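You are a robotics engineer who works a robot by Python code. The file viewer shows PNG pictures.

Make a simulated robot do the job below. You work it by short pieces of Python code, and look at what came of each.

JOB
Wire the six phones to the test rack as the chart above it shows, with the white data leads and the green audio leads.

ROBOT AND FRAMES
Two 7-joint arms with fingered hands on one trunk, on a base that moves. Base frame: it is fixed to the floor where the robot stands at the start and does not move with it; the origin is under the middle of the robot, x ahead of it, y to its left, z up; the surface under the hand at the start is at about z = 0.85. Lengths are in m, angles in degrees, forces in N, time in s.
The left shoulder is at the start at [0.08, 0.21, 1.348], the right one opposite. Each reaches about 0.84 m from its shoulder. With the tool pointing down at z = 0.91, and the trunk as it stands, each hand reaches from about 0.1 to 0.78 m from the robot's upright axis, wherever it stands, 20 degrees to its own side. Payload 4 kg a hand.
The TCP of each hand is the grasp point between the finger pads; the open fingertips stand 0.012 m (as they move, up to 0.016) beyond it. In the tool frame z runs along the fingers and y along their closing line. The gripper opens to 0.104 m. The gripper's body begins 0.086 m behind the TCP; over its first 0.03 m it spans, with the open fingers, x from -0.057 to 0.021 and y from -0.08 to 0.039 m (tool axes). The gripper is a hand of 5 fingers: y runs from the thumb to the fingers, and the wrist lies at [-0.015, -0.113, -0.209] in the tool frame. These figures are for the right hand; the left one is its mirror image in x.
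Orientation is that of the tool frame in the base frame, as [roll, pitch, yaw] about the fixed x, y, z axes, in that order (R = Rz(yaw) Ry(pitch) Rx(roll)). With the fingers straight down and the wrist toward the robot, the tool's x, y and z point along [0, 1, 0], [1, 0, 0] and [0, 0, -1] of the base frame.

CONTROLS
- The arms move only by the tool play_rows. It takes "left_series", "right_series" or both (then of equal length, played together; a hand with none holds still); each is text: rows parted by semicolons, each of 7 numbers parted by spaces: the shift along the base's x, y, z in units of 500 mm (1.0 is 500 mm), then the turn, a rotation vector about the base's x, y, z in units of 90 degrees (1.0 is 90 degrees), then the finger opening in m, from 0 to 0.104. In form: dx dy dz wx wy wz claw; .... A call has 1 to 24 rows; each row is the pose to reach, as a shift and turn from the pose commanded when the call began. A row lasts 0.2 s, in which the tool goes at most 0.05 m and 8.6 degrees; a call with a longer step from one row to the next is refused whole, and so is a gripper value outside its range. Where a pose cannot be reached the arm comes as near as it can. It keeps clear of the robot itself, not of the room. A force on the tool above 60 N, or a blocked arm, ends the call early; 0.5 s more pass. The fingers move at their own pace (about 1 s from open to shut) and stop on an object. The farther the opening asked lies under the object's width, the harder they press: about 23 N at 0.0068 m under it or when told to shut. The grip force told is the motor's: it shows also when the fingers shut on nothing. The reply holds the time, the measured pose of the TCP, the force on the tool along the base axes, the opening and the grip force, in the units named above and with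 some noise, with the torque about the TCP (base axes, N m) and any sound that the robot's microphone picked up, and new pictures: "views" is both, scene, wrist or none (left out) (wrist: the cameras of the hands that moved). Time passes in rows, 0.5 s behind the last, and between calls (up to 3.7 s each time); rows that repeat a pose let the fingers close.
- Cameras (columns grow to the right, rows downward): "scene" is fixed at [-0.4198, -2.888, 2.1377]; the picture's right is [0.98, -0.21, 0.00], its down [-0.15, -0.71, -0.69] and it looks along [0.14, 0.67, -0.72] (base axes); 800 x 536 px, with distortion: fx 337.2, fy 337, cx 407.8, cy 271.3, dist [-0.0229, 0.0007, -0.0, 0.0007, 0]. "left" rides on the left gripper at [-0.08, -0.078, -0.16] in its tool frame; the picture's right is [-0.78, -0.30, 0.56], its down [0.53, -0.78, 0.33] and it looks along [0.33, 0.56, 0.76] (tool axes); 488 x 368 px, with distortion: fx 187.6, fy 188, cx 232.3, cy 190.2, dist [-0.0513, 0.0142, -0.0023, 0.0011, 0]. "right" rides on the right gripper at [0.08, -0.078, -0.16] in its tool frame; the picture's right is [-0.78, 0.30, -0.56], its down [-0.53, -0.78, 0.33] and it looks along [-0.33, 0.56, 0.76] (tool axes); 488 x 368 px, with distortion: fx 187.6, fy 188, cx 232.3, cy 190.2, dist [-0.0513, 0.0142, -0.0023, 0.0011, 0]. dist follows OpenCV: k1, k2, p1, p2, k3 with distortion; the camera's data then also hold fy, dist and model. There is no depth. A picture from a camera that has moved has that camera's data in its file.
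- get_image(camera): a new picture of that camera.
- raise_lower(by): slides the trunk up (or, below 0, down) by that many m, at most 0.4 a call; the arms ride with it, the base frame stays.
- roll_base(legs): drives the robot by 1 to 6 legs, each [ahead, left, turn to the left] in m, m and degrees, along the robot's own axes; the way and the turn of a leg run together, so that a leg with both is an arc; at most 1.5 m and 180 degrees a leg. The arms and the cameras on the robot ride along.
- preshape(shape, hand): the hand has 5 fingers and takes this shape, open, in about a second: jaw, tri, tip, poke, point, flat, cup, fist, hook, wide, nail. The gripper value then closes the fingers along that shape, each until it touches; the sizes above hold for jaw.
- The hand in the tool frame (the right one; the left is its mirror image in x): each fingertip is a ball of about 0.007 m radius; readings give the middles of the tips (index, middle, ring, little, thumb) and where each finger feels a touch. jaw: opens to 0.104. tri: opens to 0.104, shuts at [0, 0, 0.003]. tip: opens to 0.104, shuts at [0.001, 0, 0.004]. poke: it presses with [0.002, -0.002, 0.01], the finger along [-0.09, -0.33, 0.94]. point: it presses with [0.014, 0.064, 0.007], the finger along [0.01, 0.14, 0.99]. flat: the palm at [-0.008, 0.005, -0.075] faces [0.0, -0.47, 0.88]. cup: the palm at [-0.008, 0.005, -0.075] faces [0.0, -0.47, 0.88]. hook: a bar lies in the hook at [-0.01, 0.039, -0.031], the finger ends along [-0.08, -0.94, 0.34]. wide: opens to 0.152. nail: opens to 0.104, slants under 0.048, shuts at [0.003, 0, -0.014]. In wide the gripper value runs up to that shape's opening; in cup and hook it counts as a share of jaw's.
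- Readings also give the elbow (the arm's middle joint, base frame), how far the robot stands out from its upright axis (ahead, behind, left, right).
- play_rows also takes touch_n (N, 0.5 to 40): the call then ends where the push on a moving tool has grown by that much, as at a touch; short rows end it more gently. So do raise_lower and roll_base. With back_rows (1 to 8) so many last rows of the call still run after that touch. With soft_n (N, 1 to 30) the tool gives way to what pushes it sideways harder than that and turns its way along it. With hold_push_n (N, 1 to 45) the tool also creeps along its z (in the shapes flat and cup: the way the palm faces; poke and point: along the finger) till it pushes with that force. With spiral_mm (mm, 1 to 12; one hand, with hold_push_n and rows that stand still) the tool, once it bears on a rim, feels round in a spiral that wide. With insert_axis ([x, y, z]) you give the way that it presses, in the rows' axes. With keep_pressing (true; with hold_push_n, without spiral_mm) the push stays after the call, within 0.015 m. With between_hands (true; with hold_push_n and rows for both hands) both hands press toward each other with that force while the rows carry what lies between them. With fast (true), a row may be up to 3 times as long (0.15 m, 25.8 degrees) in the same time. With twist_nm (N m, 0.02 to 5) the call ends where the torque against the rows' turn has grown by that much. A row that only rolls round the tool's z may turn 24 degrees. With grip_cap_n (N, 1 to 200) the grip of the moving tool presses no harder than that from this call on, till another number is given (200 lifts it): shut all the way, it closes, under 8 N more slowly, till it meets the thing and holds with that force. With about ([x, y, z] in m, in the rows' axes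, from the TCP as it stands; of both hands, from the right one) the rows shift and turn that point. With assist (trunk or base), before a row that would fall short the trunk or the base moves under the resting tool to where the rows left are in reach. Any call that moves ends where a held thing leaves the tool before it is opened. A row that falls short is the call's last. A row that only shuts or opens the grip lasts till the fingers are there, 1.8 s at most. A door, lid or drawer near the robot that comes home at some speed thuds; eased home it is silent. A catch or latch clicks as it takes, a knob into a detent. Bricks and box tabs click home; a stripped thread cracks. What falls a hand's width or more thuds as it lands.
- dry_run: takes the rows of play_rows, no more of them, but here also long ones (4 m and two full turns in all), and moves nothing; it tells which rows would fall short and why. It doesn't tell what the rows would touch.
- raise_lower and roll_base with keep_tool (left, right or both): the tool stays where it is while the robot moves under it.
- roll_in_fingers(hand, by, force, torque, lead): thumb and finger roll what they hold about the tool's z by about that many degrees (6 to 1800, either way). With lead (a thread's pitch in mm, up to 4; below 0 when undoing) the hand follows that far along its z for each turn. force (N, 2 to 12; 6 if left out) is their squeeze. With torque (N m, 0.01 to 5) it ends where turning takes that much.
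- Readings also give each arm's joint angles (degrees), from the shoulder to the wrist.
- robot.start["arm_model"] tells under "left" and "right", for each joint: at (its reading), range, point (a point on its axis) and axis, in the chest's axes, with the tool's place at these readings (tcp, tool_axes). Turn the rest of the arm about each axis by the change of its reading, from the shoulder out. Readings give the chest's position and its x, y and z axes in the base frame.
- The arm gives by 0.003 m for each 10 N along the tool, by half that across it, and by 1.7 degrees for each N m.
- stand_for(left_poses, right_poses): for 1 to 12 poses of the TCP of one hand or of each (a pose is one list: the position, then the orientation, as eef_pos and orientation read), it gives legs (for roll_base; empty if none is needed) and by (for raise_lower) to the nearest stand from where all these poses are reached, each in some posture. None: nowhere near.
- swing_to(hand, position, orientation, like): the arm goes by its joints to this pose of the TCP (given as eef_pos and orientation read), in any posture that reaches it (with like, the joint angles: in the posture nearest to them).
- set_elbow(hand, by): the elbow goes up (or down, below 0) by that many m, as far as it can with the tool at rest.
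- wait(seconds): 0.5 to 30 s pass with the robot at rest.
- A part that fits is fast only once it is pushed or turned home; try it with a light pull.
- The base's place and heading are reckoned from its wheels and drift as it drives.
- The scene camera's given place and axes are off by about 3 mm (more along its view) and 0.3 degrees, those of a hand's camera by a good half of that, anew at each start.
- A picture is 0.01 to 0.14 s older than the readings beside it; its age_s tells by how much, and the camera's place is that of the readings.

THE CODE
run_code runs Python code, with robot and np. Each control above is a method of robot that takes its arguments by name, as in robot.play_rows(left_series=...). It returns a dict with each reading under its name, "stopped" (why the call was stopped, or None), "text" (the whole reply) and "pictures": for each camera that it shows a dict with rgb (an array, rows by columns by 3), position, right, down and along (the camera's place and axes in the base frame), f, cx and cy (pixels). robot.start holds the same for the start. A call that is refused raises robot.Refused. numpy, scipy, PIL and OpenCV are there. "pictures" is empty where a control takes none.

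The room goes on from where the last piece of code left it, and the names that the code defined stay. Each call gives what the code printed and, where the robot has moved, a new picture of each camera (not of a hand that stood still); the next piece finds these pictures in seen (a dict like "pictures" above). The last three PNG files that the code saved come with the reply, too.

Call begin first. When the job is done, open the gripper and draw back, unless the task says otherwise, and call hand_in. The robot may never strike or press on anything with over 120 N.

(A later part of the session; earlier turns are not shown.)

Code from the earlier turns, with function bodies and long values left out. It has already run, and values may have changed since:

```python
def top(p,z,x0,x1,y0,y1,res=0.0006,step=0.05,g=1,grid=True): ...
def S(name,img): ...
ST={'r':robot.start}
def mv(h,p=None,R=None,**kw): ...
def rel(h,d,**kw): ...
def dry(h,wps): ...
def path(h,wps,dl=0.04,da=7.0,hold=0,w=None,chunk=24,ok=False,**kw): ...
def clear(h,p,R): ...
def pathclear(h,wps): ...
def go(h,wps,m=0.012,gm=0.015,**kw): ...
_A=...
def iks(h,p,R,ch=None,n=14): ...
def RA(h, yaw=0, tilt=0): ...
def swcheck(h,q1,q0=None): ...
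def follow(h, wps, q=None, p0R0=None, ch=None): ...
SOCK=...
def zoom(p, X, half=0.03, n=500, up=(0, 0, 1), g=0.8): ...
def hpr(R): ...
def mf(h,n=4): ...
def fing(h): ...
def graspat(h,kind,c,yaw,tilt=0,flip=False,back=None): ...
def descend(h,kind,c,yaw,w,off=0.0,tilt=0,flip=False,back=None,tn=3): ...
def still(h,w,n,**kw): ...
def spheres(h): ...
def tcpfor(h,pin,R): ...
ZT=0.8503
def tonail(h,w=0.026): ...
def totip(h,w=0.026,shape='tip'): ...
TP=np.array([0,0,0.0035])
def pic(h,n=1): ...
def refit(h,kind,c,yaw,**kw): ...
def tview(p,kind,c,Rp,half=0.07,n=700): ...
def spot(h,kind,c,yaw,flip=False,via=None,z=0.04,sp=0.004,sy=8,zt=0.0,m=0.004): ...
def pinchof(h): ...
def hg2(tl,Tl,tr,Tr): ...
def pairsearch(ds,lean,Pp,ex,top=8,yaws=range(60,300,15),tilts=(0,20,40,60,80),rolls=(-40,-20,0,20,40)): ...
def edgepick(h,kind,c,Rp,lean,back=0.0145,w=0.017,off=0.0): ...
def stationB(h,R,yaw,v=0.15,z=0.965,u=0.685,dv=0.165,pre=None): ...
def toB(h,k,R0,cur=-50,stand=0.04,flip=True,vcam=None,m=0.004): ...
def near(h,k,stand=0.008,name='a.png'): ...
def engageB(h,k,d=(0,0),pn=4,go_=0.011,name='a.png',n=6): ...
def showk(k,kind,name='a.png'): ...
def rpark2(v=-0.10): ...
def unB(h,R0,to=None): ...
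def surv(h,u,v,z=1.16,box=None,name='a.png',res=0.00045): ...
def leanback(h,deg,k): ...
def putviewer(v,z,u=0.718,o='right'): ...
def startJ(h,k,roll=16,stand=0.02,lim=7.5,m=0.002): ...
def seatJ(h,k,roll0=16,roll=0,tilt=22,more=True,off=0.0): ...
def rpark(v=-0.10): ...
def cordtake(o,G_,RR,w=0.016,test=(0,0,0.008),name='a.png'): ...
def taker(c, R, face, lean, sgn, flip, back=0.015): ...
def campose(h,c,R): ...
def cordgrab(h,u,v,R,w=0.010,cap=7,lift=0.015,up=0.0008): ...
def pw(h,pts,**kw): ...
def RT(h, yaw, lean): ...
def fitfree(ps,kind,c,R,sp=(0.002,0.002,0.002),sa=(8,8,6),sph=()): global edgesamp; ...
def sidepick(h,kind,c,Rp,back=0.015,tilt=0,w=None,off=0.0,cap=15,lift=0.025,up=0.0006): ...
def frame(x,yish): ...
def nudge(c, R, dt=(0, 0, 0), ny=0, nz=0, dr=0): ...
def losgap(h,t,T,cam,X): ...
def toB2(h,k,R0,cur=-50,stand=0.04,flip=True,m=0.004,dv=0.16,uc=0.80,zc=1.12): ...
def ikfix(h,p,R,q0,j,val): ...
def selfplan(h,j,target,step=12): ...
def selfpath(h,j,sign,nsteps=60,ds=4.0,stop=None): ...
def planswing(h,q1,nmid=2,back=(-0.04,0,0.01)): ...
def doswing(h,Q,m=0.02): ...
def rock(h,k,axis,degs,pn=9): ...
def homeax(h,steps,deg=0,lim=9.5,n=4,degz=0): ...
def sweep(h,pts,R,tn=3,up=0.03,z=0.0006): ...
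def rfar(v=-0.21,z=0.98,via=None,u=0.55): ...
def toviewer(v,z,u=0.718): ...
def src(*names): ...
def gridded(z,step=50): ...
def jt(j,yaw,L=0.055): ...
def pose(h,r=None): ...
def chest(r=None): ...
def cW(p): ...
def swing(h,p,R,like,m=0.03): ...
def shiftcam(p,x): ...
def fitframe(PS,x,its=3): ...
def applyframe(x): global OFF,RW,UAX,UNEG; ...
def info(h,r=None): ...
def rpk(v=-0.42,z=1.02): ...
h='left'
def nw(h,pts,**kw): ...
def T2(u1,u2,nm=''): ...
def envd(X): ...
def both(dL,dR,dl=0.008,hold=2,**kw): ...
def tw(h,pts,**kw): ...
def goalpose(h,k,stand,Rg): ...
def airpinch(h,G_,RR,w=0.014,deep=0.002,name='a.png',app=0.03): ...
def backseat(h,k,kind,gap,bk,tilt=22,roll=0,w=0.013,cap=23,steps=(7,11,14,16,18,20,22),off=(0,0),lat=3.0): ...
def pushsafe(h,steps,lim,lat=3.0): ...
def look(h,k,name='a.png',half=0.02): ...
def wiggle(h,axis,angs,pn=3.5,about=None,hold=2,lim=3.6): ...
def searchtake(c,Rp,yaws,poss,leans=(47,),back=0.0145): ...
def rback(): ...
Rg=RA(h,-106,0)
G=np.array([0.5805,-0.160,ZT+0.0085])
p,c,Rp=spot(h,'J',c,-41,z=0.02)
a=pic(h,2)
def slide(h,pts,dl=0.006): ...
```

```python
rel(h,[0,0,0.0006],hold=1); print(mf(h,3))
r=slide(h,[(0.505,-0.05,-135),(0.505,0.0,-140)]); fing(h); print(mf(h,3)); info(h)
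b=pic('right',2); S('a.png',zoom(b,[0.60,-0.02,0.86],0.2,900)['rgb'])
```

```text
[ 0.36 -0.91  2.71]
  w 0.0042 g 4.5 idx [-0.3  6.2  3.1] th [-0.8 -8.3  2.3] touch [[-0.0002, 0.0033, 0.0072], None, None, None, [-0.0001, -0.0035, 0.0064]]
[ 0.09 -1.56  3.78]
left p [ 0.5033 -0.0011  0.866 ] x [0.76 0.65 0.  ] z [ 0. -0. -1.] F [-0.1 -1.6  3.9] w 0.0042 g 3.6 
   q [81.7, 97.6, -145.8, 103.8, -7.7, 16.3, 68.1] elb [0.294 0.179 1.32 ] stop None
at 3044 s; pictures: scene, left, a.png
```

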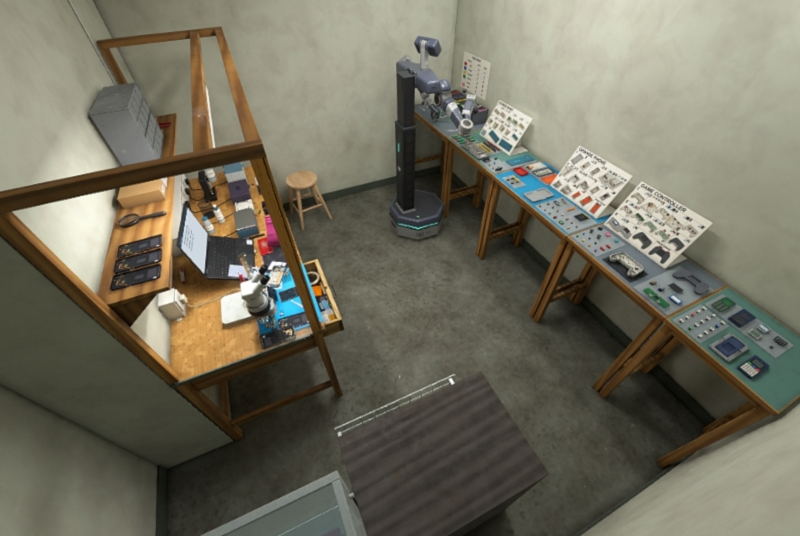

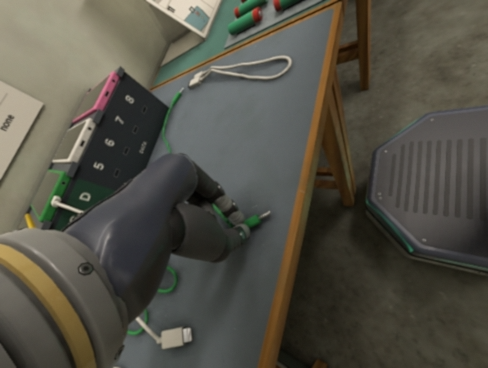

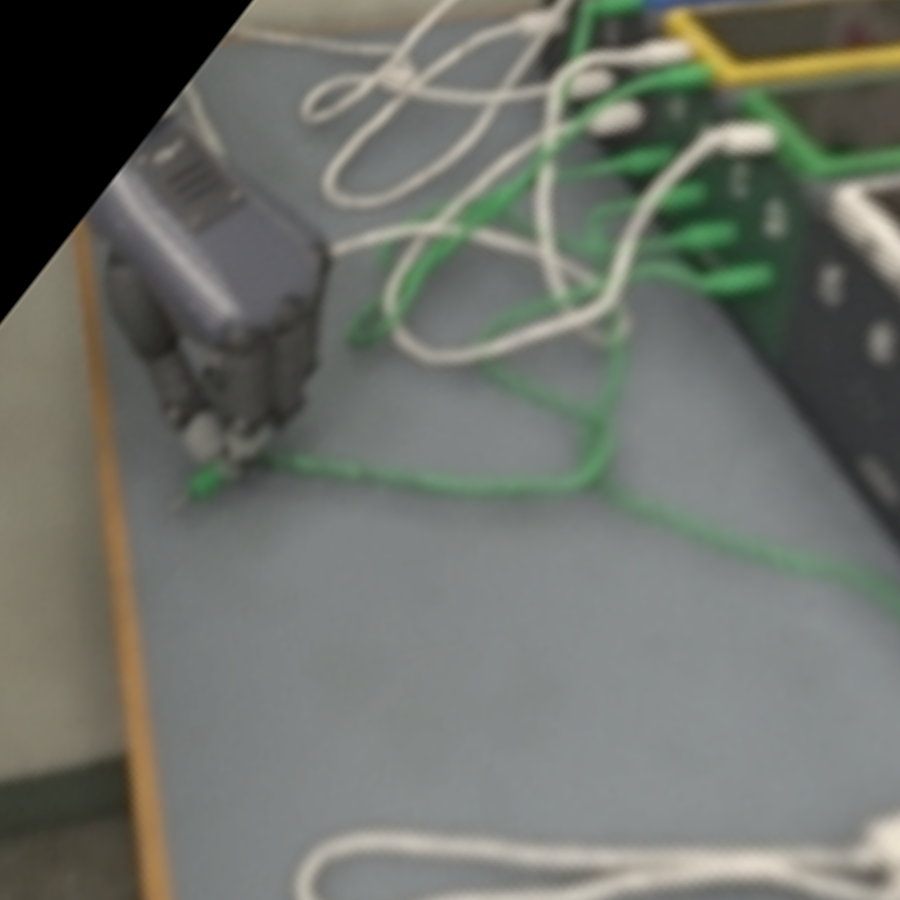

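```python
r=slide(h,[(0.505,0.03,-150)]); still(h,0.016,2); rel(h,[0,0,0.04],dl=0.012,hold=1); a=pic(h,2)
S('a.png',top(a,ZT+0.005,0.44,0.78,-0.32,0.15,0.0005,0.02,g=0.8,grid=False))
cG3=np.array([0.7445,-0.238,ZT+0.0046])
for hh,fl in (('left',False),('right',False),('right',True)):
    for tl in (0,15,30):
        t,R=graspat(hh,'J',cG3,-113,tl,fl,0.012); print(hh,fl,tl,clear(hh,t,R),[ (round(m_),q.round(0)) for m_,q,e in iks(hh,t,R,n=8)[:1]])
```

```text
left False 0 (np.float64(-0.027), np.int64(5), 'rack') [(61, array([ 37.,  53., -86.,  78.,  39., -51.,  24.]))]
left False 15 (np.float64(-0.032), np.int64(5), 'rack') [(61, array([ 37.,  42., -66.,  71.,  52., -54.,   1.]))]
left False 30 (np.float64(-0.036), np.int64(5), 'rack') [(57, array([ 34.,  39., -52.,  62.,  67., -58., -13.]))]
right False 0 (np.float64(-0.031), np.int64(8), 'rack') []
right False 15 (np.float64(-0.044), np.int64(8), 'rack') []
right False 30 (np.float64(-0.055), np.int64(9), 'rack') []
right True 0 (np.float64(-0.0), np.int64(0), 'table') [(38, array([-42.,  49.,   1.,  40., -35., -74.,  69.]))]
right True 15 (np.float64(0.0), np.int64(0), 'table') [(46, array([-26.,  40., -25.,  57., -16., -69.,  80.]))]
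right True 30 (np.float64(0.0), np.int64(0), 'table') [(59, array([-15.,  32., -35.,  66., -13., -56.,  88.]))]
at 3054 s; pictures: scene, left, a.png
```

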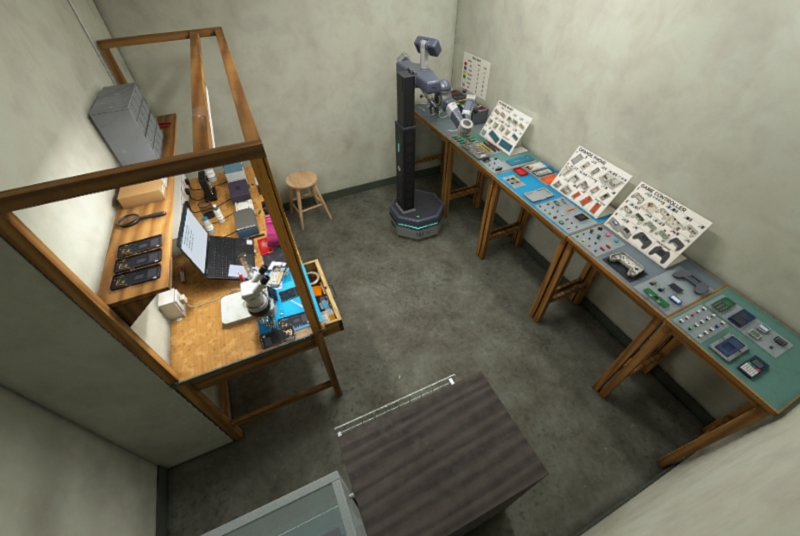

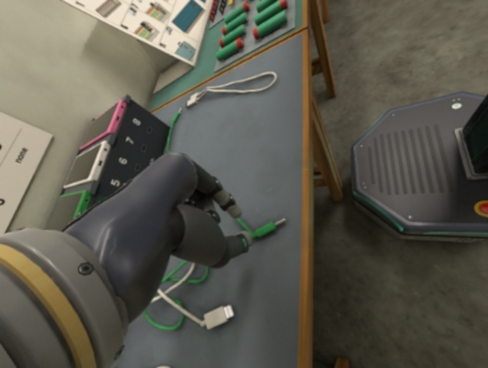

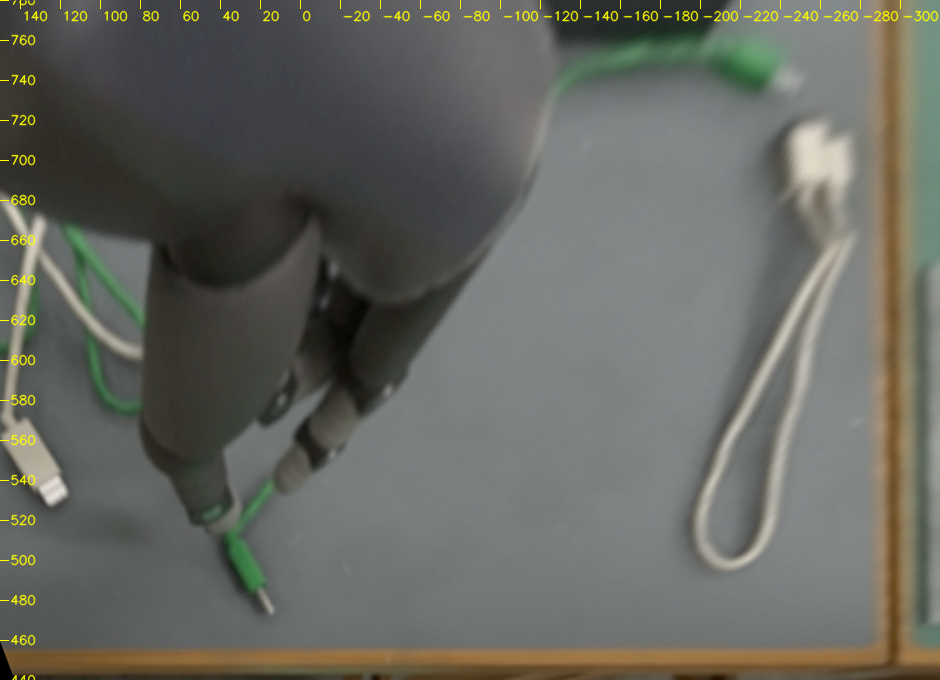

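```python
rel(h,[0.02,0.03,0.08],dl=0.02); go(h,[(np.array([0.55,0.14,1.03]),RA(h,-110,0))],chunk=8); info(h)
o='right'; print(ST['r']['right_shape'])
t,R=graspat(o,'J',cG3,-113,15,True,0.012); tv=t+[-0.025,-0.02,0.045]
wps=[(np.array([0.64,-0.32,1.0]),RA(o,80,25)),(tv,R)]; print(dry(o,wps)[:60],pathclear(o,wps))
go(o,wps,chunk=8,hold=2,w=0.0145,m=0.008); info(o)
p,c,Rp=refit(o,'J',cG3,-113,sp=0.006,sy=10); S('a.png',tview(p,'J',c,Rp))
```

```text
left p [0.5495 0.1413 1.0304] x [ 0.34  0.94 -0.  ] z [ 0.01 -0.01 -1.  ] F [-0.2  0.  -0.5] w 0.0144 g 0.1 
   q [95.0, 48.7, -50.6, 98.1, -108.9, 96.0, 143.1] elb [0.224 0.1   1.058] stop None
tip
every row is in reach
right fingertips at the last pose, as  ((np.float64(0.043), np.int64(0), 'rack'), np.float64(0.28))
right p [ 0.723  -0.2496  0.9074] x [0.38 0.89 0.26] z [ 0.1   0.24 -0.97] F [-0.9  0.4  0.6] w 0.0158 g 0.1 
   q [0.7, 60.0, -84.3, 73.6, 20.6, -78.3, 105.1] elb [ 0.512 -0.562  1.115] stop None
J front [ 744.9 -239.1  854.9] ypr [-115.    -0.    -0.1] n [46] rms [0.14] sd [0.4 0.3 0.6 1.4 1.4 1.2]
at 3066 s; pictures: scene, right, left, a.png
```

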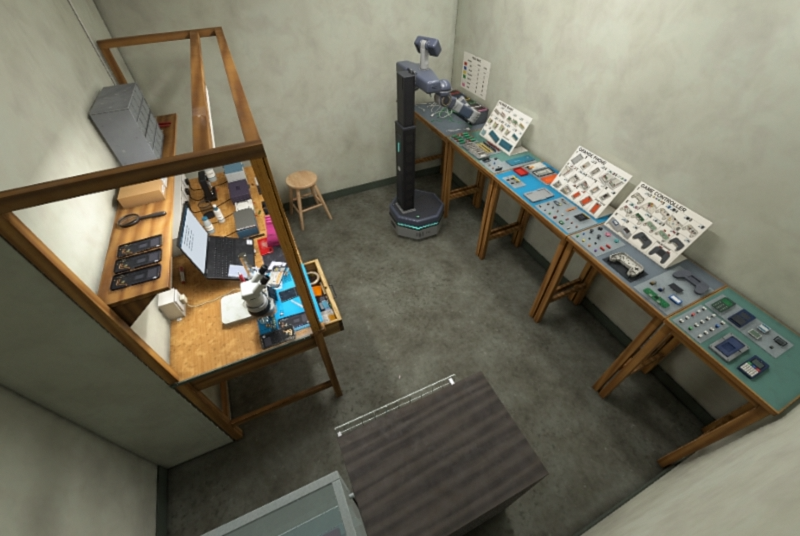

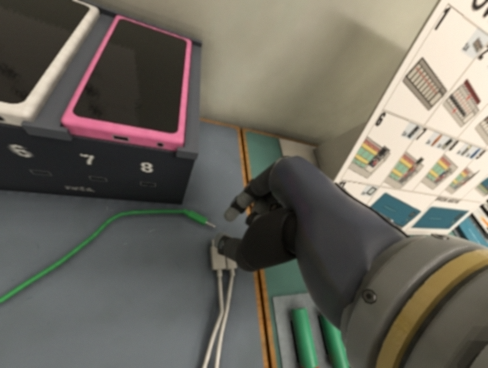

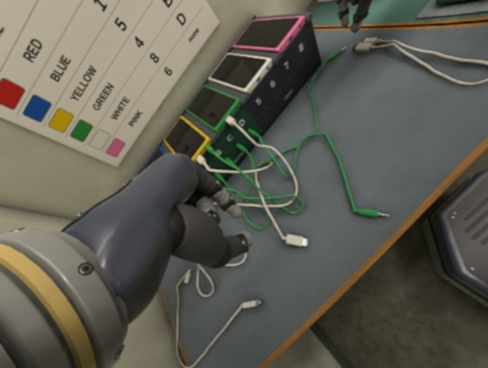

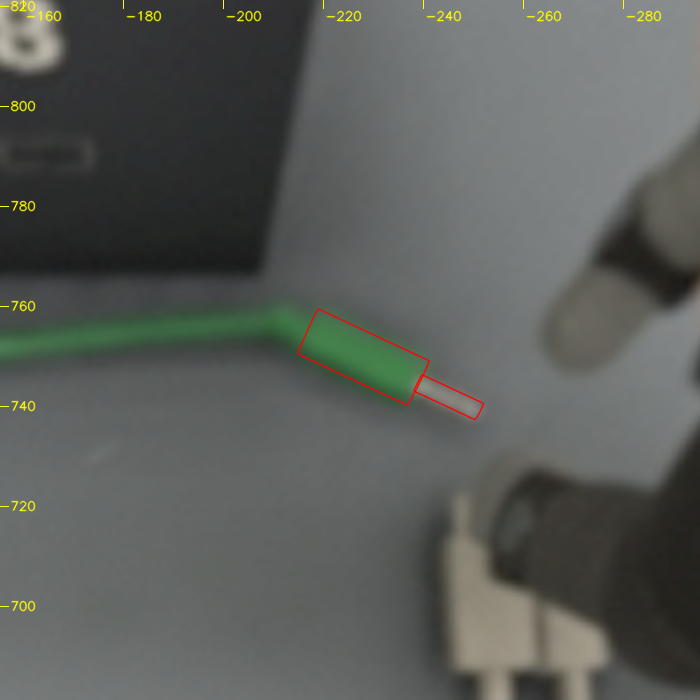

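```python
t,R=graspat(o,'J',c,hpr(Rp)[0],15,True,0.011)
cs,rs=spheres(o); print('rack clearance',(envd(t+cs@R.T)[:,1]-rs).min().round(3))
p1,t,R=descend(o,'J',c,hpr(Rp)[0],0.0145,back=0.011,tilt=15,flip=True)
rel(o,[0,0,0.001],hold=2); still(o,0.0,1,grip_cap_n=4); fing(o); z0=pose(o)[0][2]
wp=lambda pts:[(np.array([u_,v_,z0]),RA(o,y_,15)) for u_,v_,y_ in pts]
A1=[(0.725,-0.21,62),(0.68,-0.19,55),(0.62,-0.17,50)]; A2=[(0.56,-0.13,45),(0.52,-0.075,40)]
print(dry(o,wp(A1+A2))[:200],pathclear(o,wp(A1+A2)),follow(o,wp(A1+A2)))
r=path(o,wp(A1),dl=0.006,da=4,ok=True,hold=1,chunk=12); fing(o); print(mf(o,3)); info(o)
b=pic(h,2); S('a.png',zoom(b,[0.62,-0.08,0.86],0.2,900)['rgb'])
```

```text
rack clearance 0.018
STOPPED stopped in row 12 (right hand): the force on the tool changed by as much as was asked; the commanded pose now lies on the row's line, as far along as the tool got
down: z 0.8629 dz 0.7 dxy [ 0.4 -1.6] F [0.4  0.06 0.66]
  w 0.0156 g 0.0 idx [ 0.  13.9  3.4] th [ -0.1 -16.2   3.2] touch [None, None, None, None, [-0.0062, -0.0174, 0.0116]]
  w 0.0035 g 3.9 idx [1.2 8.1 3.6] th [ -0.2 -10.7   3. ] touch [[0.0003, 0.0025, 0.0064], None, None, None, [0.0002, -0.0038, 0.0048]]
every row is in reach
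right fingertips at the last pose, as now bent (base frame): [[0.534, 0.032, 0.859], [0.511, 0.02, 0.91], [0.497, 0.008, 0.914], [0.488, -0.001, 0.917], [0.519, 0.042, 0.86]] ((np.float64(0.001), np.int64(1), 'table'), np.float64(0.1)) (array([-57.2462,  61.392 , -69.4977,  34.83  ,  23.8861, -98.7376, 146.1758]), np.float64(14.678191561531293))
  w 0.0026 g 3.9 idx [1.4 4.9 2.9] th [-0.6 -6.7  2. ] touch [[0.0008, 0.0021, 0.0079], None, None, None, [-0.001, -0.0007, 0.0048]]
[ 1.71 -0.59  6.07]
right p [ 0.6216 -0.1695  0.8653] x [0.61 0.74 0.27] z [ 0.18  0.21 -0.96] F [ 2.6 -1.2  5.4] w 0.0026 g 3.5 
   q [-24.7, 55.1, -79.8, 62.8, 16.2, -94.3, 132.3] elb [ 0.483 -0.451  1.09 ] stop None
at 3081 s; pictures: scene, right, a.png
```

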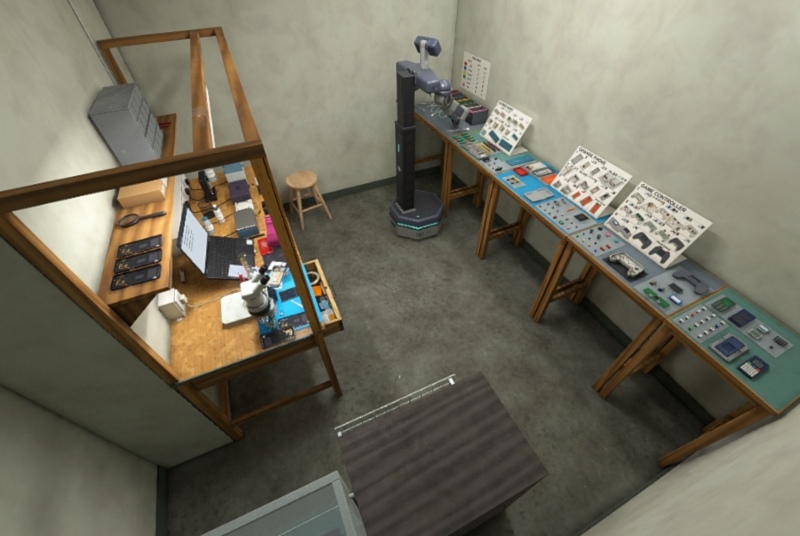

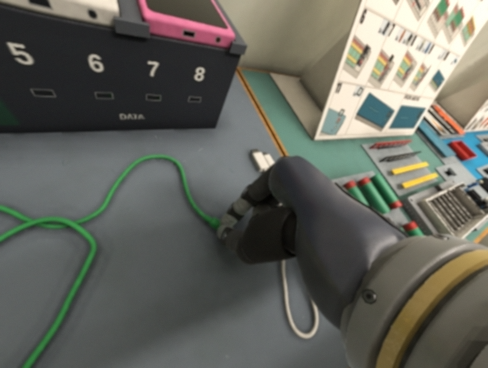

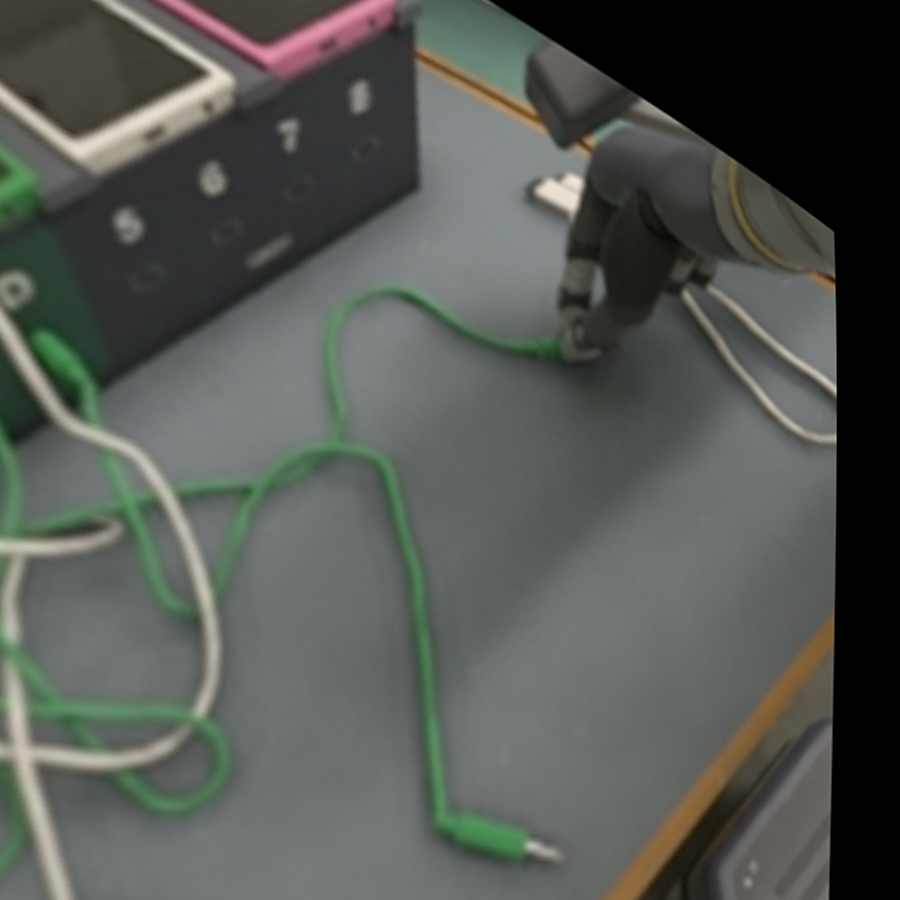

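```python
still(o,0.013,2); mv(o,pose(o)[0]*[1,1,0]+[0,0,z0-0.0004],hold=2); print(mf(o,3)); still(o,0.0,1,grip_cap_n=3); fing(o)
z0=pose(o)[0][2]
r=path(o,wp([(0.56,-0.13,45),(0.52,-0.08,40)]),dl=0.006,da=4,ok=True,hold=1,chunk=24); fing(o); print(mf(o,3)); info(o)
still(o,0.016,2); rel(o,[0,-0.01,0.04],dl=0.012,hold=1)
rpk()
a=surv(h,0.60,0.0,1.13,box=(0.44,0.78,-0.31,0.30)); info(h)
```

```text
[ 0.21 -0.43  2.67]
  w 0.0095 g 3.3 idx [1.3 9.1 3.8] th [  1.  -10.4   2.4] touch [[0.0029, 0.0042, 0.0064], None, None, None, [-0.0014, -0.0075, 0.0071]]
STOPPED stopped in row 1 (right hand): the held thing left the tool; the commanded pose is now the measured one
  w 0.0071 g 2.9 idx [1.9 5.4 2.2] th [ 0.5 -7.   1.8] touch None
[-0.27  0.31  1.93]
right p [ 0.5189 -0.0813  0.8626] x [0.74 0.62 0.25] z [ 0.19  0.17 -0.97] F [-0.1  0.3  2.3] w 0.0 g 3.5 
   q [-55.3, 60.1, -69.0, 38.3, 22.8, -100.3, 146.6] elb [ 0.413 -0.336  1.112] stop None
right p [ 0.5498 -0.4204  1.0209] x [-0.14  0.81  0.57] z [-0.09  0.56 -0.82] F [0.7 0.1 0.5] w 0.0164 g 0.1 
   q [71.1, 91.3, -115.3, 128.7, 49.2, -23.1, 81.0] elb [ 0.331 -0.826  1.284] stop None
left p [0.5992 0.0894 0.96  ] x [-0.16  0.99  0.06] z [-0.38  0.   -0.93] F [ 0.1  1.  -0.3] w 0.0144 g 0.1 
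   q [57.6, 36.3, -33.6, 94.9, -158.7, 108.4, 172.2] elb [0.338 0.029 1.017] stop None
at 3101 s; pictures: scene, right, left, a.png
```

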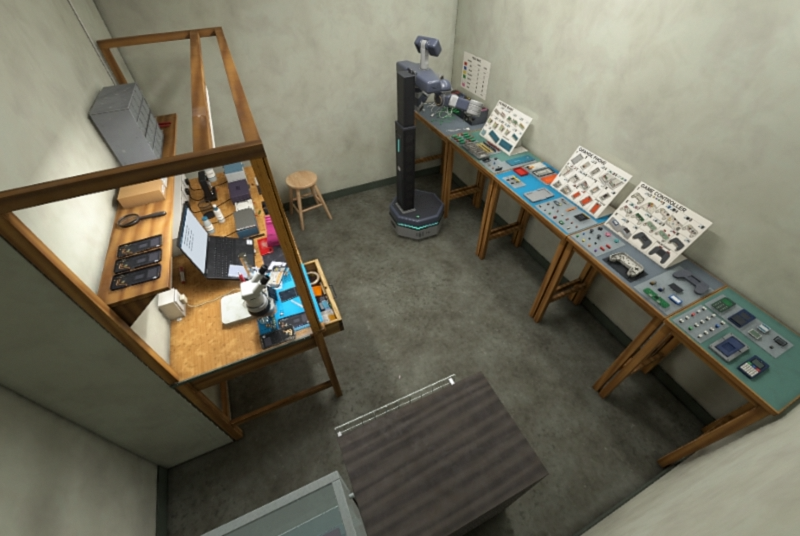

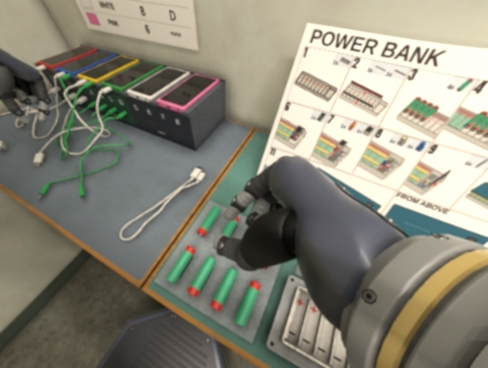

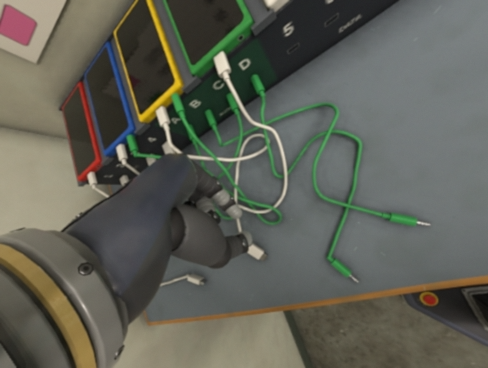

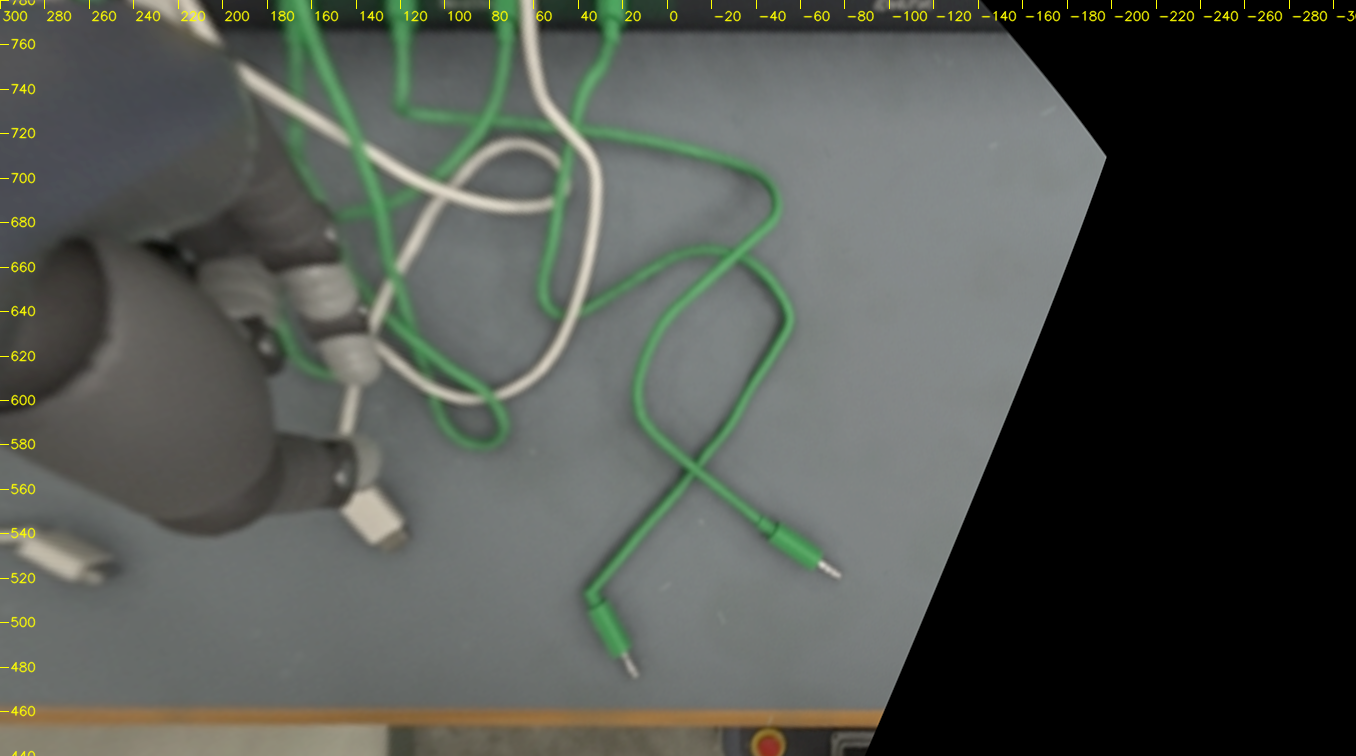

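```python
go(h,[(np.array([0.56,-0.02,1.04]),RA(h,-100,0))],chunk=8); info(h)
pt,Rt=np.array([0.56,-0.06,1.04]),RA(h,-100,0)
L=iks(h,pt,Rt,n=24)
for mg,q,e in L: print(round(mg),q.round(0),e.round(3))
```

```text
left p [ 0.5575 -0.0196  1.0408] x [0.17 0.98 0.  ] z [ 0.  0. -1.] F [ 0.2 -0.2 -0.5] w 0.0144 g 0.1 
   q [60.6, 24.5, -28.6, 127.5, -142.4, 112.0, 165.6] elb [ 0.304 -0.015  0.988] stop None
16 [ 86.  48. -73. 131.  51. -92.  15.] [0.254 0.101 1.061]
16 [-38. 100. 100. 131. 125.  86.  73.] [ 0.476 -0.316  1.32 ]
16 [  90.  100. -100.  131. -114.   46. -137.] [0.242 0.178 1.323]
16 [ -39.   95.   98.  131.  -53.  -89. -104.] [ 0.476 -0.321  1.296]
16 [ 91.  91. -96. 131.  65. -54.  38.] [0.235 0.183 1.274]
15 [-92. -51. 104. 131.  53. -88.  17.] [0.249 0.115 1.076]
11 [  75.   33.  -57.  131.   42. -104.    3.] [0.281 0.034 1.009]
7 [ -90.  -59.  100.  131. -124.   82. -159.] [0.241 0.138 1.108]
1 [  52.   22.  -29.  131. -148.  112.  171.] [ 0.31  -0.033  0.984]
at 3103 s; pictures: scene, left
```

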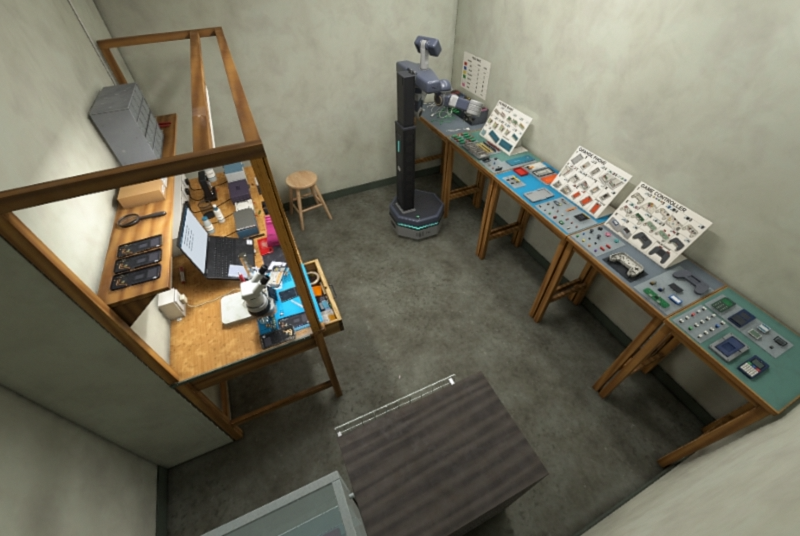

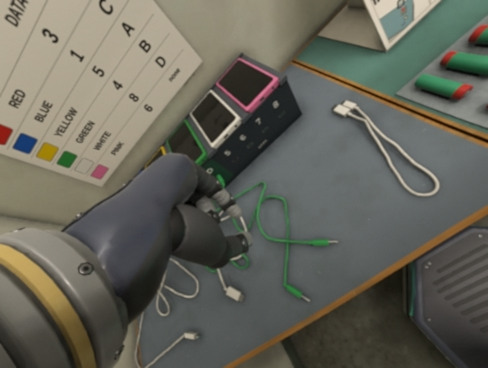

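```python
q1=[q for mg,q,e in L if q[5]<0 and q[0]>80 and q[1]>80][0]
Q=planswing(h,q1,nmid=2,back=(-0.02,0,0.04))
```

```text
[101.  86. -91.  96. -53.  75. 166.] (array([0.136, 0.316]), array([ 0.52, -0.05,  1.04]), array([0.59, 0.02, 1.07])) turn 39
[ 101.  118. -120.  138.  -11.  -15.  111.] (array([0.189, 0.309]), array([ 0.52, -0.08,  1.06]), array([0.57, 0.02, 1.08])) turn 16
[ 91.  91. -96. 131.  65. -54.  38.] (array([0.174, 0.278]), array([ 0.54, -0.06,  1.04]), array([ 0.59, -0.03,  1.07])) turn 0
at 3103 s; pictures: none, as the robot has not moved
```

```python
doswing(h,Q); still(h,0.0,3,grip_cap_n=5); fing(h); print(ST['r'][h+'_shape'])
R=RA(h,-60,0); go(h,[(np.array([0.675,-0.215,0.91]),R)],chunk=8,hold=2); info(h)
p,c,Rp=refit(h,'A',[0.715,-0.253,0],0,sp=0.004,sy=6); S('a.png',tview(p,'A',c,Rp))
```

```text
[101.  87. -92.  97. -51.  74. 165.]
Traceback (most recent call last):
  File "code452", line 1, in <module>
    doswing(h,Q); still(h,0.0,3,grip_cap_n=5); fing(h); print(ST['r'][h+'_shape'])
    ~~~~~~~^^^^^
  File "code296", line 3, in doswing
    t,T=fk(h,q,chest())[:2]; swing(h,t,T,q,m=m); print(qof(h).round(0))
                             ~~~~~^^^^^^^^^^^^^
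  File "code339", line 16, in swing
    r=upd(robot.swing_to(hand=h,position=list(map(float,RW@(np.asarray(p)-OFF))),orientation=list(map(float,Rot.from_matrix(RW@R).as_euler('xyz',degrees=True))),like=list(map(float,like))))
          ~~~~~~~~~~~~~~^^^^^^^^^^^^^^^^^^^^^^^^^^^^^^^^^^^^^^^^^^^^^^^^^^^^^^^^^^^^^^^^^^^^^^^^^^^^^^^^^^^^^^^^^^^^^^^^^^^^^^^^^^^^^^^^^^^^^^^^^^^^^^^^^^^^^^^^^^^^^^^^^^^^^^^^^^^^^^^^^^^^
Refused: it found no way there; nothing moved
at 3106 s; pictures: scene, left
```

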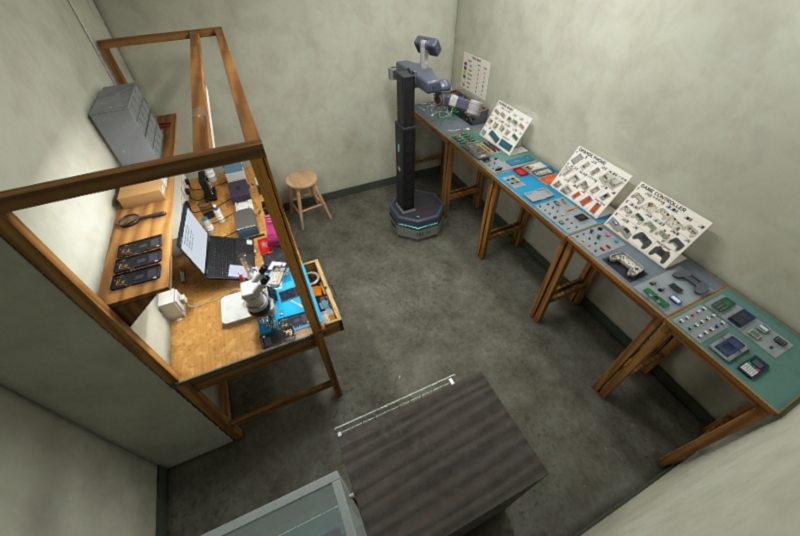

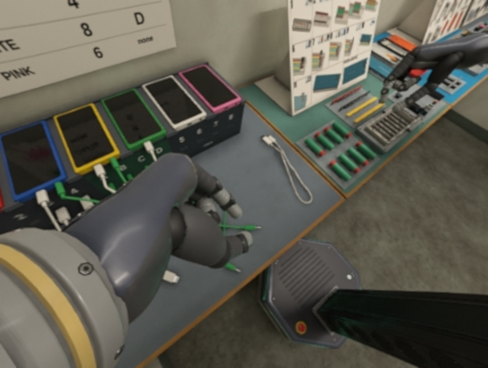

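```python
info(h); print(_A[h][3].T)
for qm in ([92,100,-105,122,-10,-15,105],[90,95,-100,120,0,-20,95],list(q1)):
    print(qm,swcheck(h,np.array(qm,float)))
qm=np.array([90,97,-103,120,-5,-20,100.])
doswing(h,[qm,q1]); info(h)
```

```text
left p [0.5186 0.0171 1.0714] x [ 0.17  0.78 -0.6 ] z [-0.33 -0.53 -0.78] F [-0.2  0.6  0.7] w 0.0144 g 0.1 
   q [101.3, 87.4, -92.2, 96.8, -51.1, 73.8, 165.4] elb [0.182 0.175 1.255] stop None
[[-107.  -66. -147.    2. -164. -115. -172.]
 [ 107.  124.  147.  147.  164.  115.  172.]]
[92, 100, -105, 122, -10, -15, 105] (array([0.176, 0.32 ]), array([ 0.52, -0.07,  1.07]), array([0.68, 0.01, 1.14]))
[90, 95, -100, 120, 0, -20, 95] (array([0.184, 0.32 ]), array([ 0.52, -0.07,  1.07]), array([0.7 , 0.01, 1.17]))
[np.float64(90.92911829864109), np.float64(90.78914846203887), np.float64(-95.70208506427662), np.float64(130.52552639182957), np.float64(65.01233608561995), np.float64(-54.08434080621058), np.float64(38.21576549045766)] (array([0.159, 0.278]), array([ 0.52, -0.07,  1.04]), array([0.69, 0.01, 1.21]))
[  90.   97. -102.  121.   -1.  -20.   96.]
[ 91.  87. -96. 131.  63. -57.  37.]
left p [ 0.5602 -0.06    1.0362] x [ 0.18  0.98 -0.  ] z [-0. -0. -1.] F [ 0.7  0.4 -0.2] w 0.0144 g 0.1 
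   q [90.9, 86.9, -95.7, 130.7, 62.6, -56.7, 37.4] elb [0.237 0.184 1.257] stop None
at 3110 s; pictures: scene, left
```

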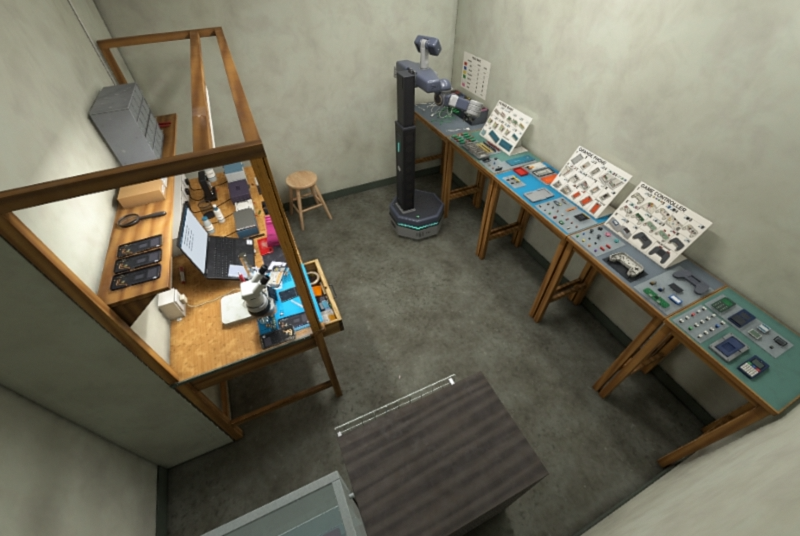

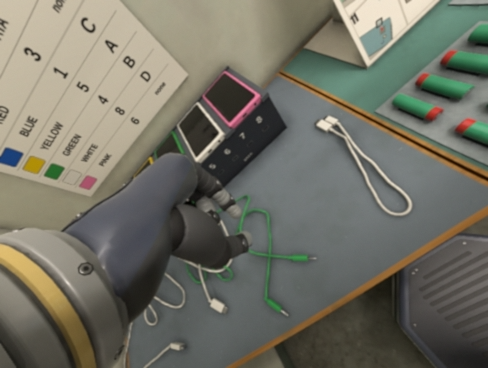

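```python
still(h,0.0,3,grip_cap_n=5); fing(h); print(ST['r'][h+'_shape'])
R=RA(h,-45,0); go(h,[(np.array([0.67,-0.22,0.91]),R)],chunk=8,hold=2); info(h)
p,c,Rp=refit(h,'A',[0.715,-0.253,0],0,sp=0.004,sy=6); S('a.png',tview(p,'A',c,Rp))
```

```text
w 0.0 g 5.1 idx [-1.8  3.1  3.9] th [-0.2 -7.9  4.4] touch None
tip
left p [ 0.6708 -0.2195  0.9097] x [-0.71  0.71  0.  ] z [-0.  0. -1.] F [-0.1 -0.3  0. ] w 0.0 g 4.6 
   q [22.0, 60.5, -92.2, 90.9, 26.4, -103.9, 111.6] elb [0.493 0.002 1.12 ] stop None
A front [ 715.6 -251.   854.2] ypr [ 3.2 -0.5  0.8] n [67] rms [0.33] sd [0.3 0.3 0.6 1.4 1.8 0.9]
at 3117 s; pictures: scene, left, a.png
```

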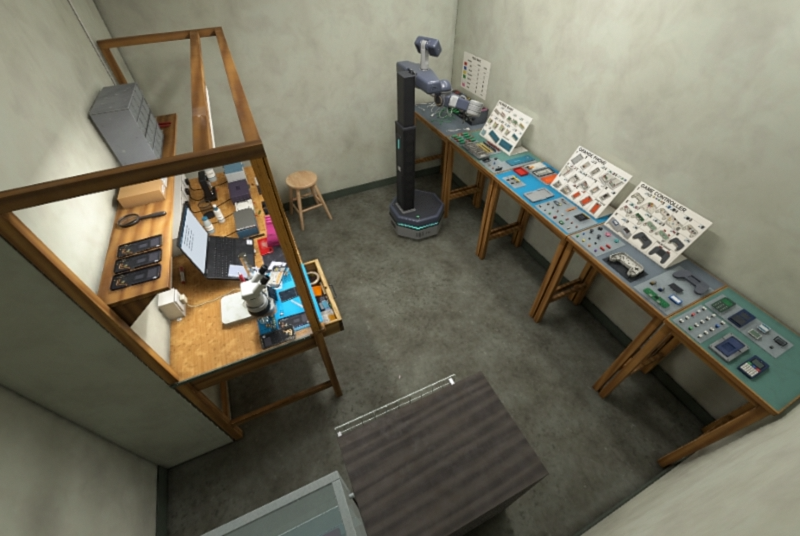

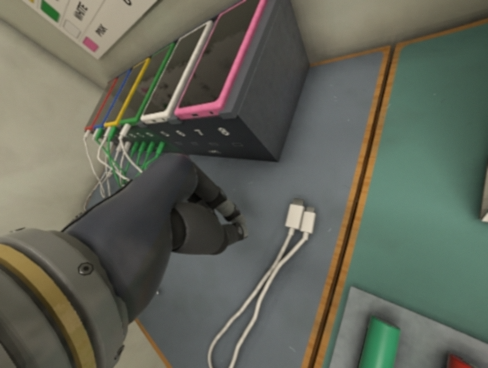

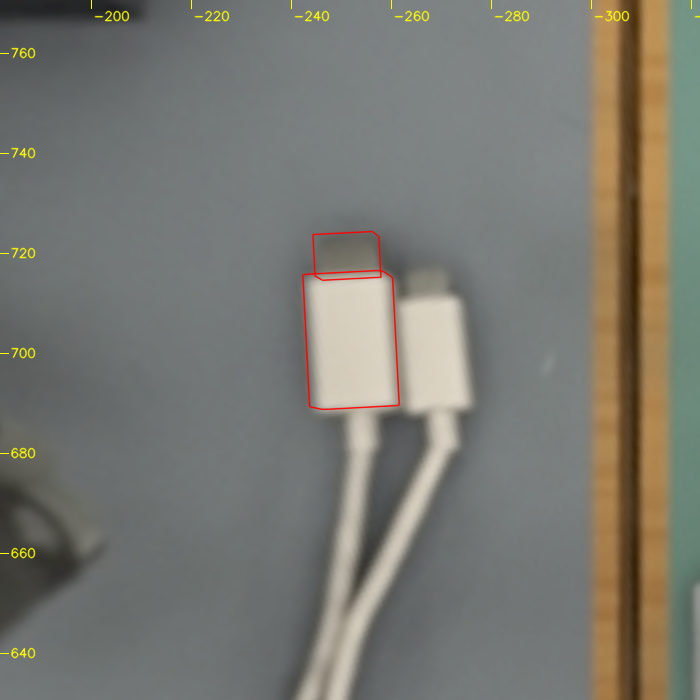

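```python
R=RA(h,-80,0); G=c-Rp[:,0]*0.012; G[2]=ZT+0.008+0.0085; f=np.array(ST['r'][h+'_fingertips']); mid=(f[0]+f[4])/2*[1,1,0]+TP
go(h,[(G+[0,0,0.02]-R@mid,R)],chunk=8,hold=2,m=0.004)
r=mv(h,G+[0,0,-0.004]-R@mid,R,dl=0.001,touch_n=2,ok=True); print(((pose(h)[0]+R@mid-G)*1000).round(1),mf(h,3)); fing(h)
t0,T0=pose(h); r=path(h,[(t0+[-0.005,0.02,0],None),(t0+[-0.03,0.08,0],None)],dl=0.005,ok=True,hold=1); print(mf(h,3)); fing(h)
rel(h,[0,0,0.03],dl=0.01); tonail(h,0.026)
p,c,Rp=spot(h,'A',c+[-0.03,0.08,0],3,sp=0.008,sy=15); S('a.png',tview(p,'A',c,Rp,half=0.1)); info(h)
```

```text
STOPPED stopped in row 21 (left hand): the force on the tool changed by as much as was asked; the commanded pose now lies on the row's line, as far along as the tool got
[-0.3 -0.8  0.7] [ 0.21 -0.5   0.94]
  w 0.0 g 4.9 idx [-3.   2.5  4.4] th [ 1.2 -7.9  4.1] touch None
[ 0.12 -0.07 -0.05]
  w 0.0 g 4.9 idx [-3.   2.5  4.4] th [ 1.2 -7.9  4.1] touch None
A front [ 687.5 -148.5  854.4] ypr [22.2  0.1  0.4] n [] rms [] sd [16.  16.   0.6  1.4  1.4 30. ] 
left p [ 0.6457 -0.1724  0.8848] x [-1.   -0.06 -0.01] z [ 0.    0.01 -1.  ] F [0.  0.  1.3] w 0.0255 g 0.0 
   q [17.5, 62.4, -91.5, 76.0, 46.2, -115.8, 151.9] elb [ 0.507 -0.019  1.124] stop None
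at 3143 s; pictures: scene, left, a.png
```

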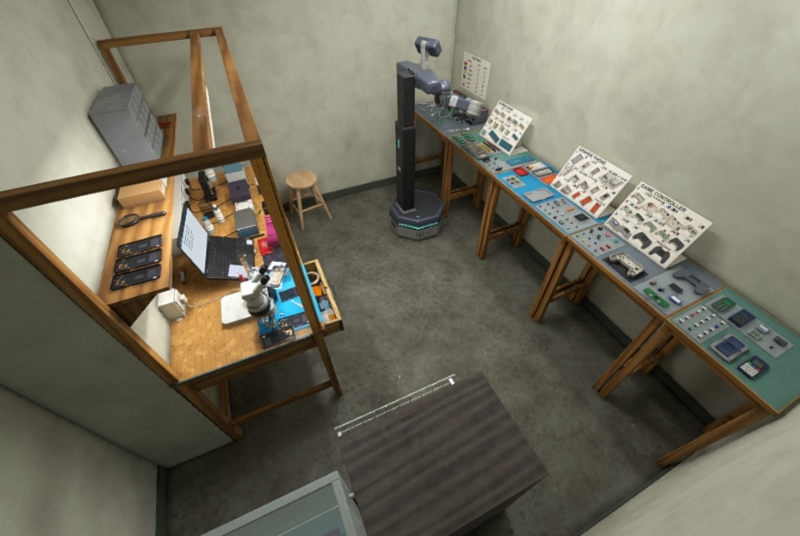

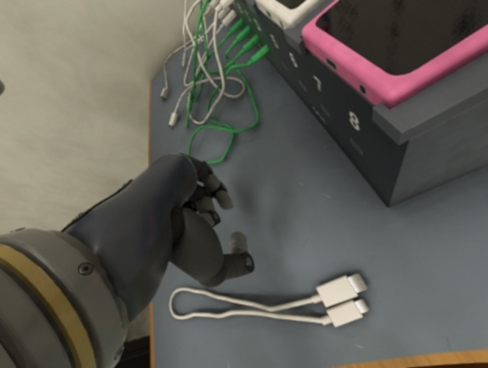

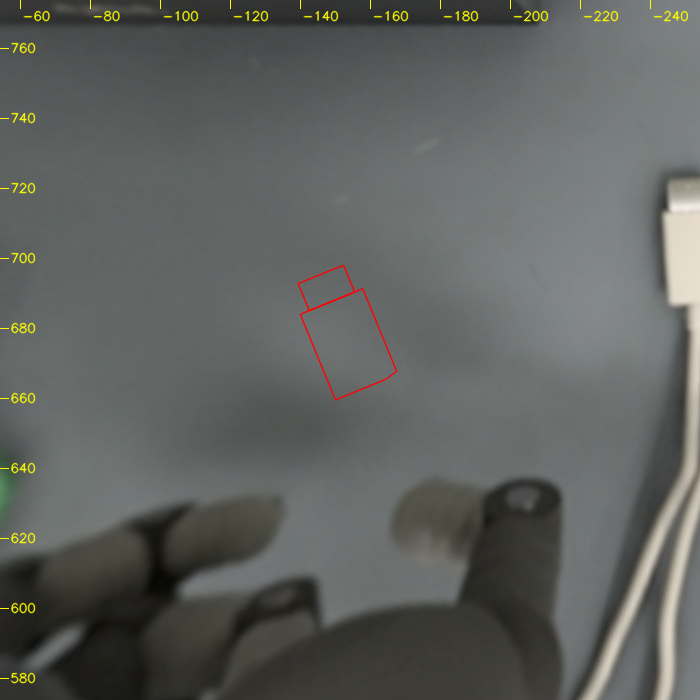

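```python
for kk in ('5','6','8'):
    for tl in (2,20):
        R=RA(h,0,tl); print(kk,tl,[(round(m_),q.round(0).astype(int).tolist()) for m_,q,e in iks(h,tcpfor(h,SOCK[kk]-[0.021,0,0],R),R,n=16)[:3]])
rel(h,[0,0,0.03]); totip(h,0.01); still(h,0.0,2,grip_cap_n=5)
R=RA(h,-80,0); go(h,[(np.array([0.69,-0.235,0.905]),R)],chunk=8,hold=2); info(h)
p,c,Rp=refit(h,'A',[0.715,-0.251,0],3,sp=0.004,sy=6)
G=c-Rp[:,0]*0.012; G[2]=ZT+0.008+0.0085; f=np.array(ST['r'][h+'_fingertips']); mid=(f[0]+f[4])/2*[1,1,0]+TP
go(h,[(G+[0,0,0.012]-R@mid,R)],chunk=8,hold=2,m=0.004)
r=mv(h,G+[0,0,-0.004]-R@mid,R,dl=0.001,touch_n=2.5,ok=True); rel(h,[0,0,-0.0012],hold=2); print(((pose(h)[0]+R@mid-G)*1000).round(1),mf(h,3)); fing(h)
t0,T0=pose(h); r=path(h,[(t0+[-0.005,0.02,-0.0006],None),(t0+[-0.03,0.08,-0.0006],None)],dl=0.005,ok=True,hold=1); print(mf(h,3)); fing(h)
rel(h,[0,0,0.03],dl=0.01,hold=1); a=pic(h,2); S('a.png',top(a,ZT+0.005,0.46,0.78,-0.32,-0.05,0.0004,0.02,g=0.8,grid=False))
```

```text
5 2 [(42, [-34, 75, 105, 61, 57, 55, -100]), (40, [-33, 55, 69, 61, -84, -75, 75]), (40, [-33, 55, 68, 61, 96, 75, -105])]
5 20 [(54, [-46, 60, 93, 76, -90, -48, 78]), (51, [-43, 44, 69, 76, 109, 64, -99]), (32, [-20, 29, 24, 76, 132, 81, -88])]
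6 2 [(42, [-39, 75, 105, 59, 56, 59, -95]), (26, [20, 80, -114, 59, -114, 89, -42]), (24, [-27, 45, 38, 59, -62, -91, 84])]
6 20 [(56, [-51, 59, 91, 74, -93, -52, 85]), (50, [-49, 46, 72, 74, 104, 65, -93]), (41, [-43, 38, 55, 74, -65, -74, 90])]
8 2 [(43, [-46, 71, 95, 52, 64, 72, -85]), (36, [-46, 63, 79, 52, -100, -79, 92]), (33, [-45, 60, 71, 52, 87, 82, -88])]
8 20 [(49, [-58, 54, 78, 67, -91, -66, 99]), (47, [-58, 68, 100, 67, 66, 53, -77]), (37, [-52, 43, 57, 67, -73, -78, 101])]
left p [ 0.6881 -0.2343  0.9035] x [-0.17  0.98  0.  ] z [-0.01  0.   -1.  ] F [-0.3  0.2 -0.5] w 0.0001 g 5.1 
   q [26.4, 81.4, -115.0, 95.7, 38.0, -67.9, 100.2] elb [0.517 0.033 1.235] stop None
A front [ 714.1 -250.6  854.7] ypr [ 3.2  0.5 -0.6] n [63] rms [0.18] sd [0.3 0.3 0.6 1.4 1.4 0.9] 
STOPPED stopped in row 16 (left hand): the force on the tool changed by as much as was asked; the commanded pose now lies on the row's line, as far along as the tool got
[0.5 0.5 0.1] [-0.5   0.05  2.5 ]
  w 0.0001 g 5.0 idx [-1.9  4.3  4.6] th [ 0.6 -5.6  3.3] touch None
[-0.11 -0.06 -0.24]
  w 0.0001 g 5.0 idx [-1.9  4.3  4.6] th [ 0.6 -5.6  3.3] touch None
at 3167 s; pictures: scene, left, a.png
```

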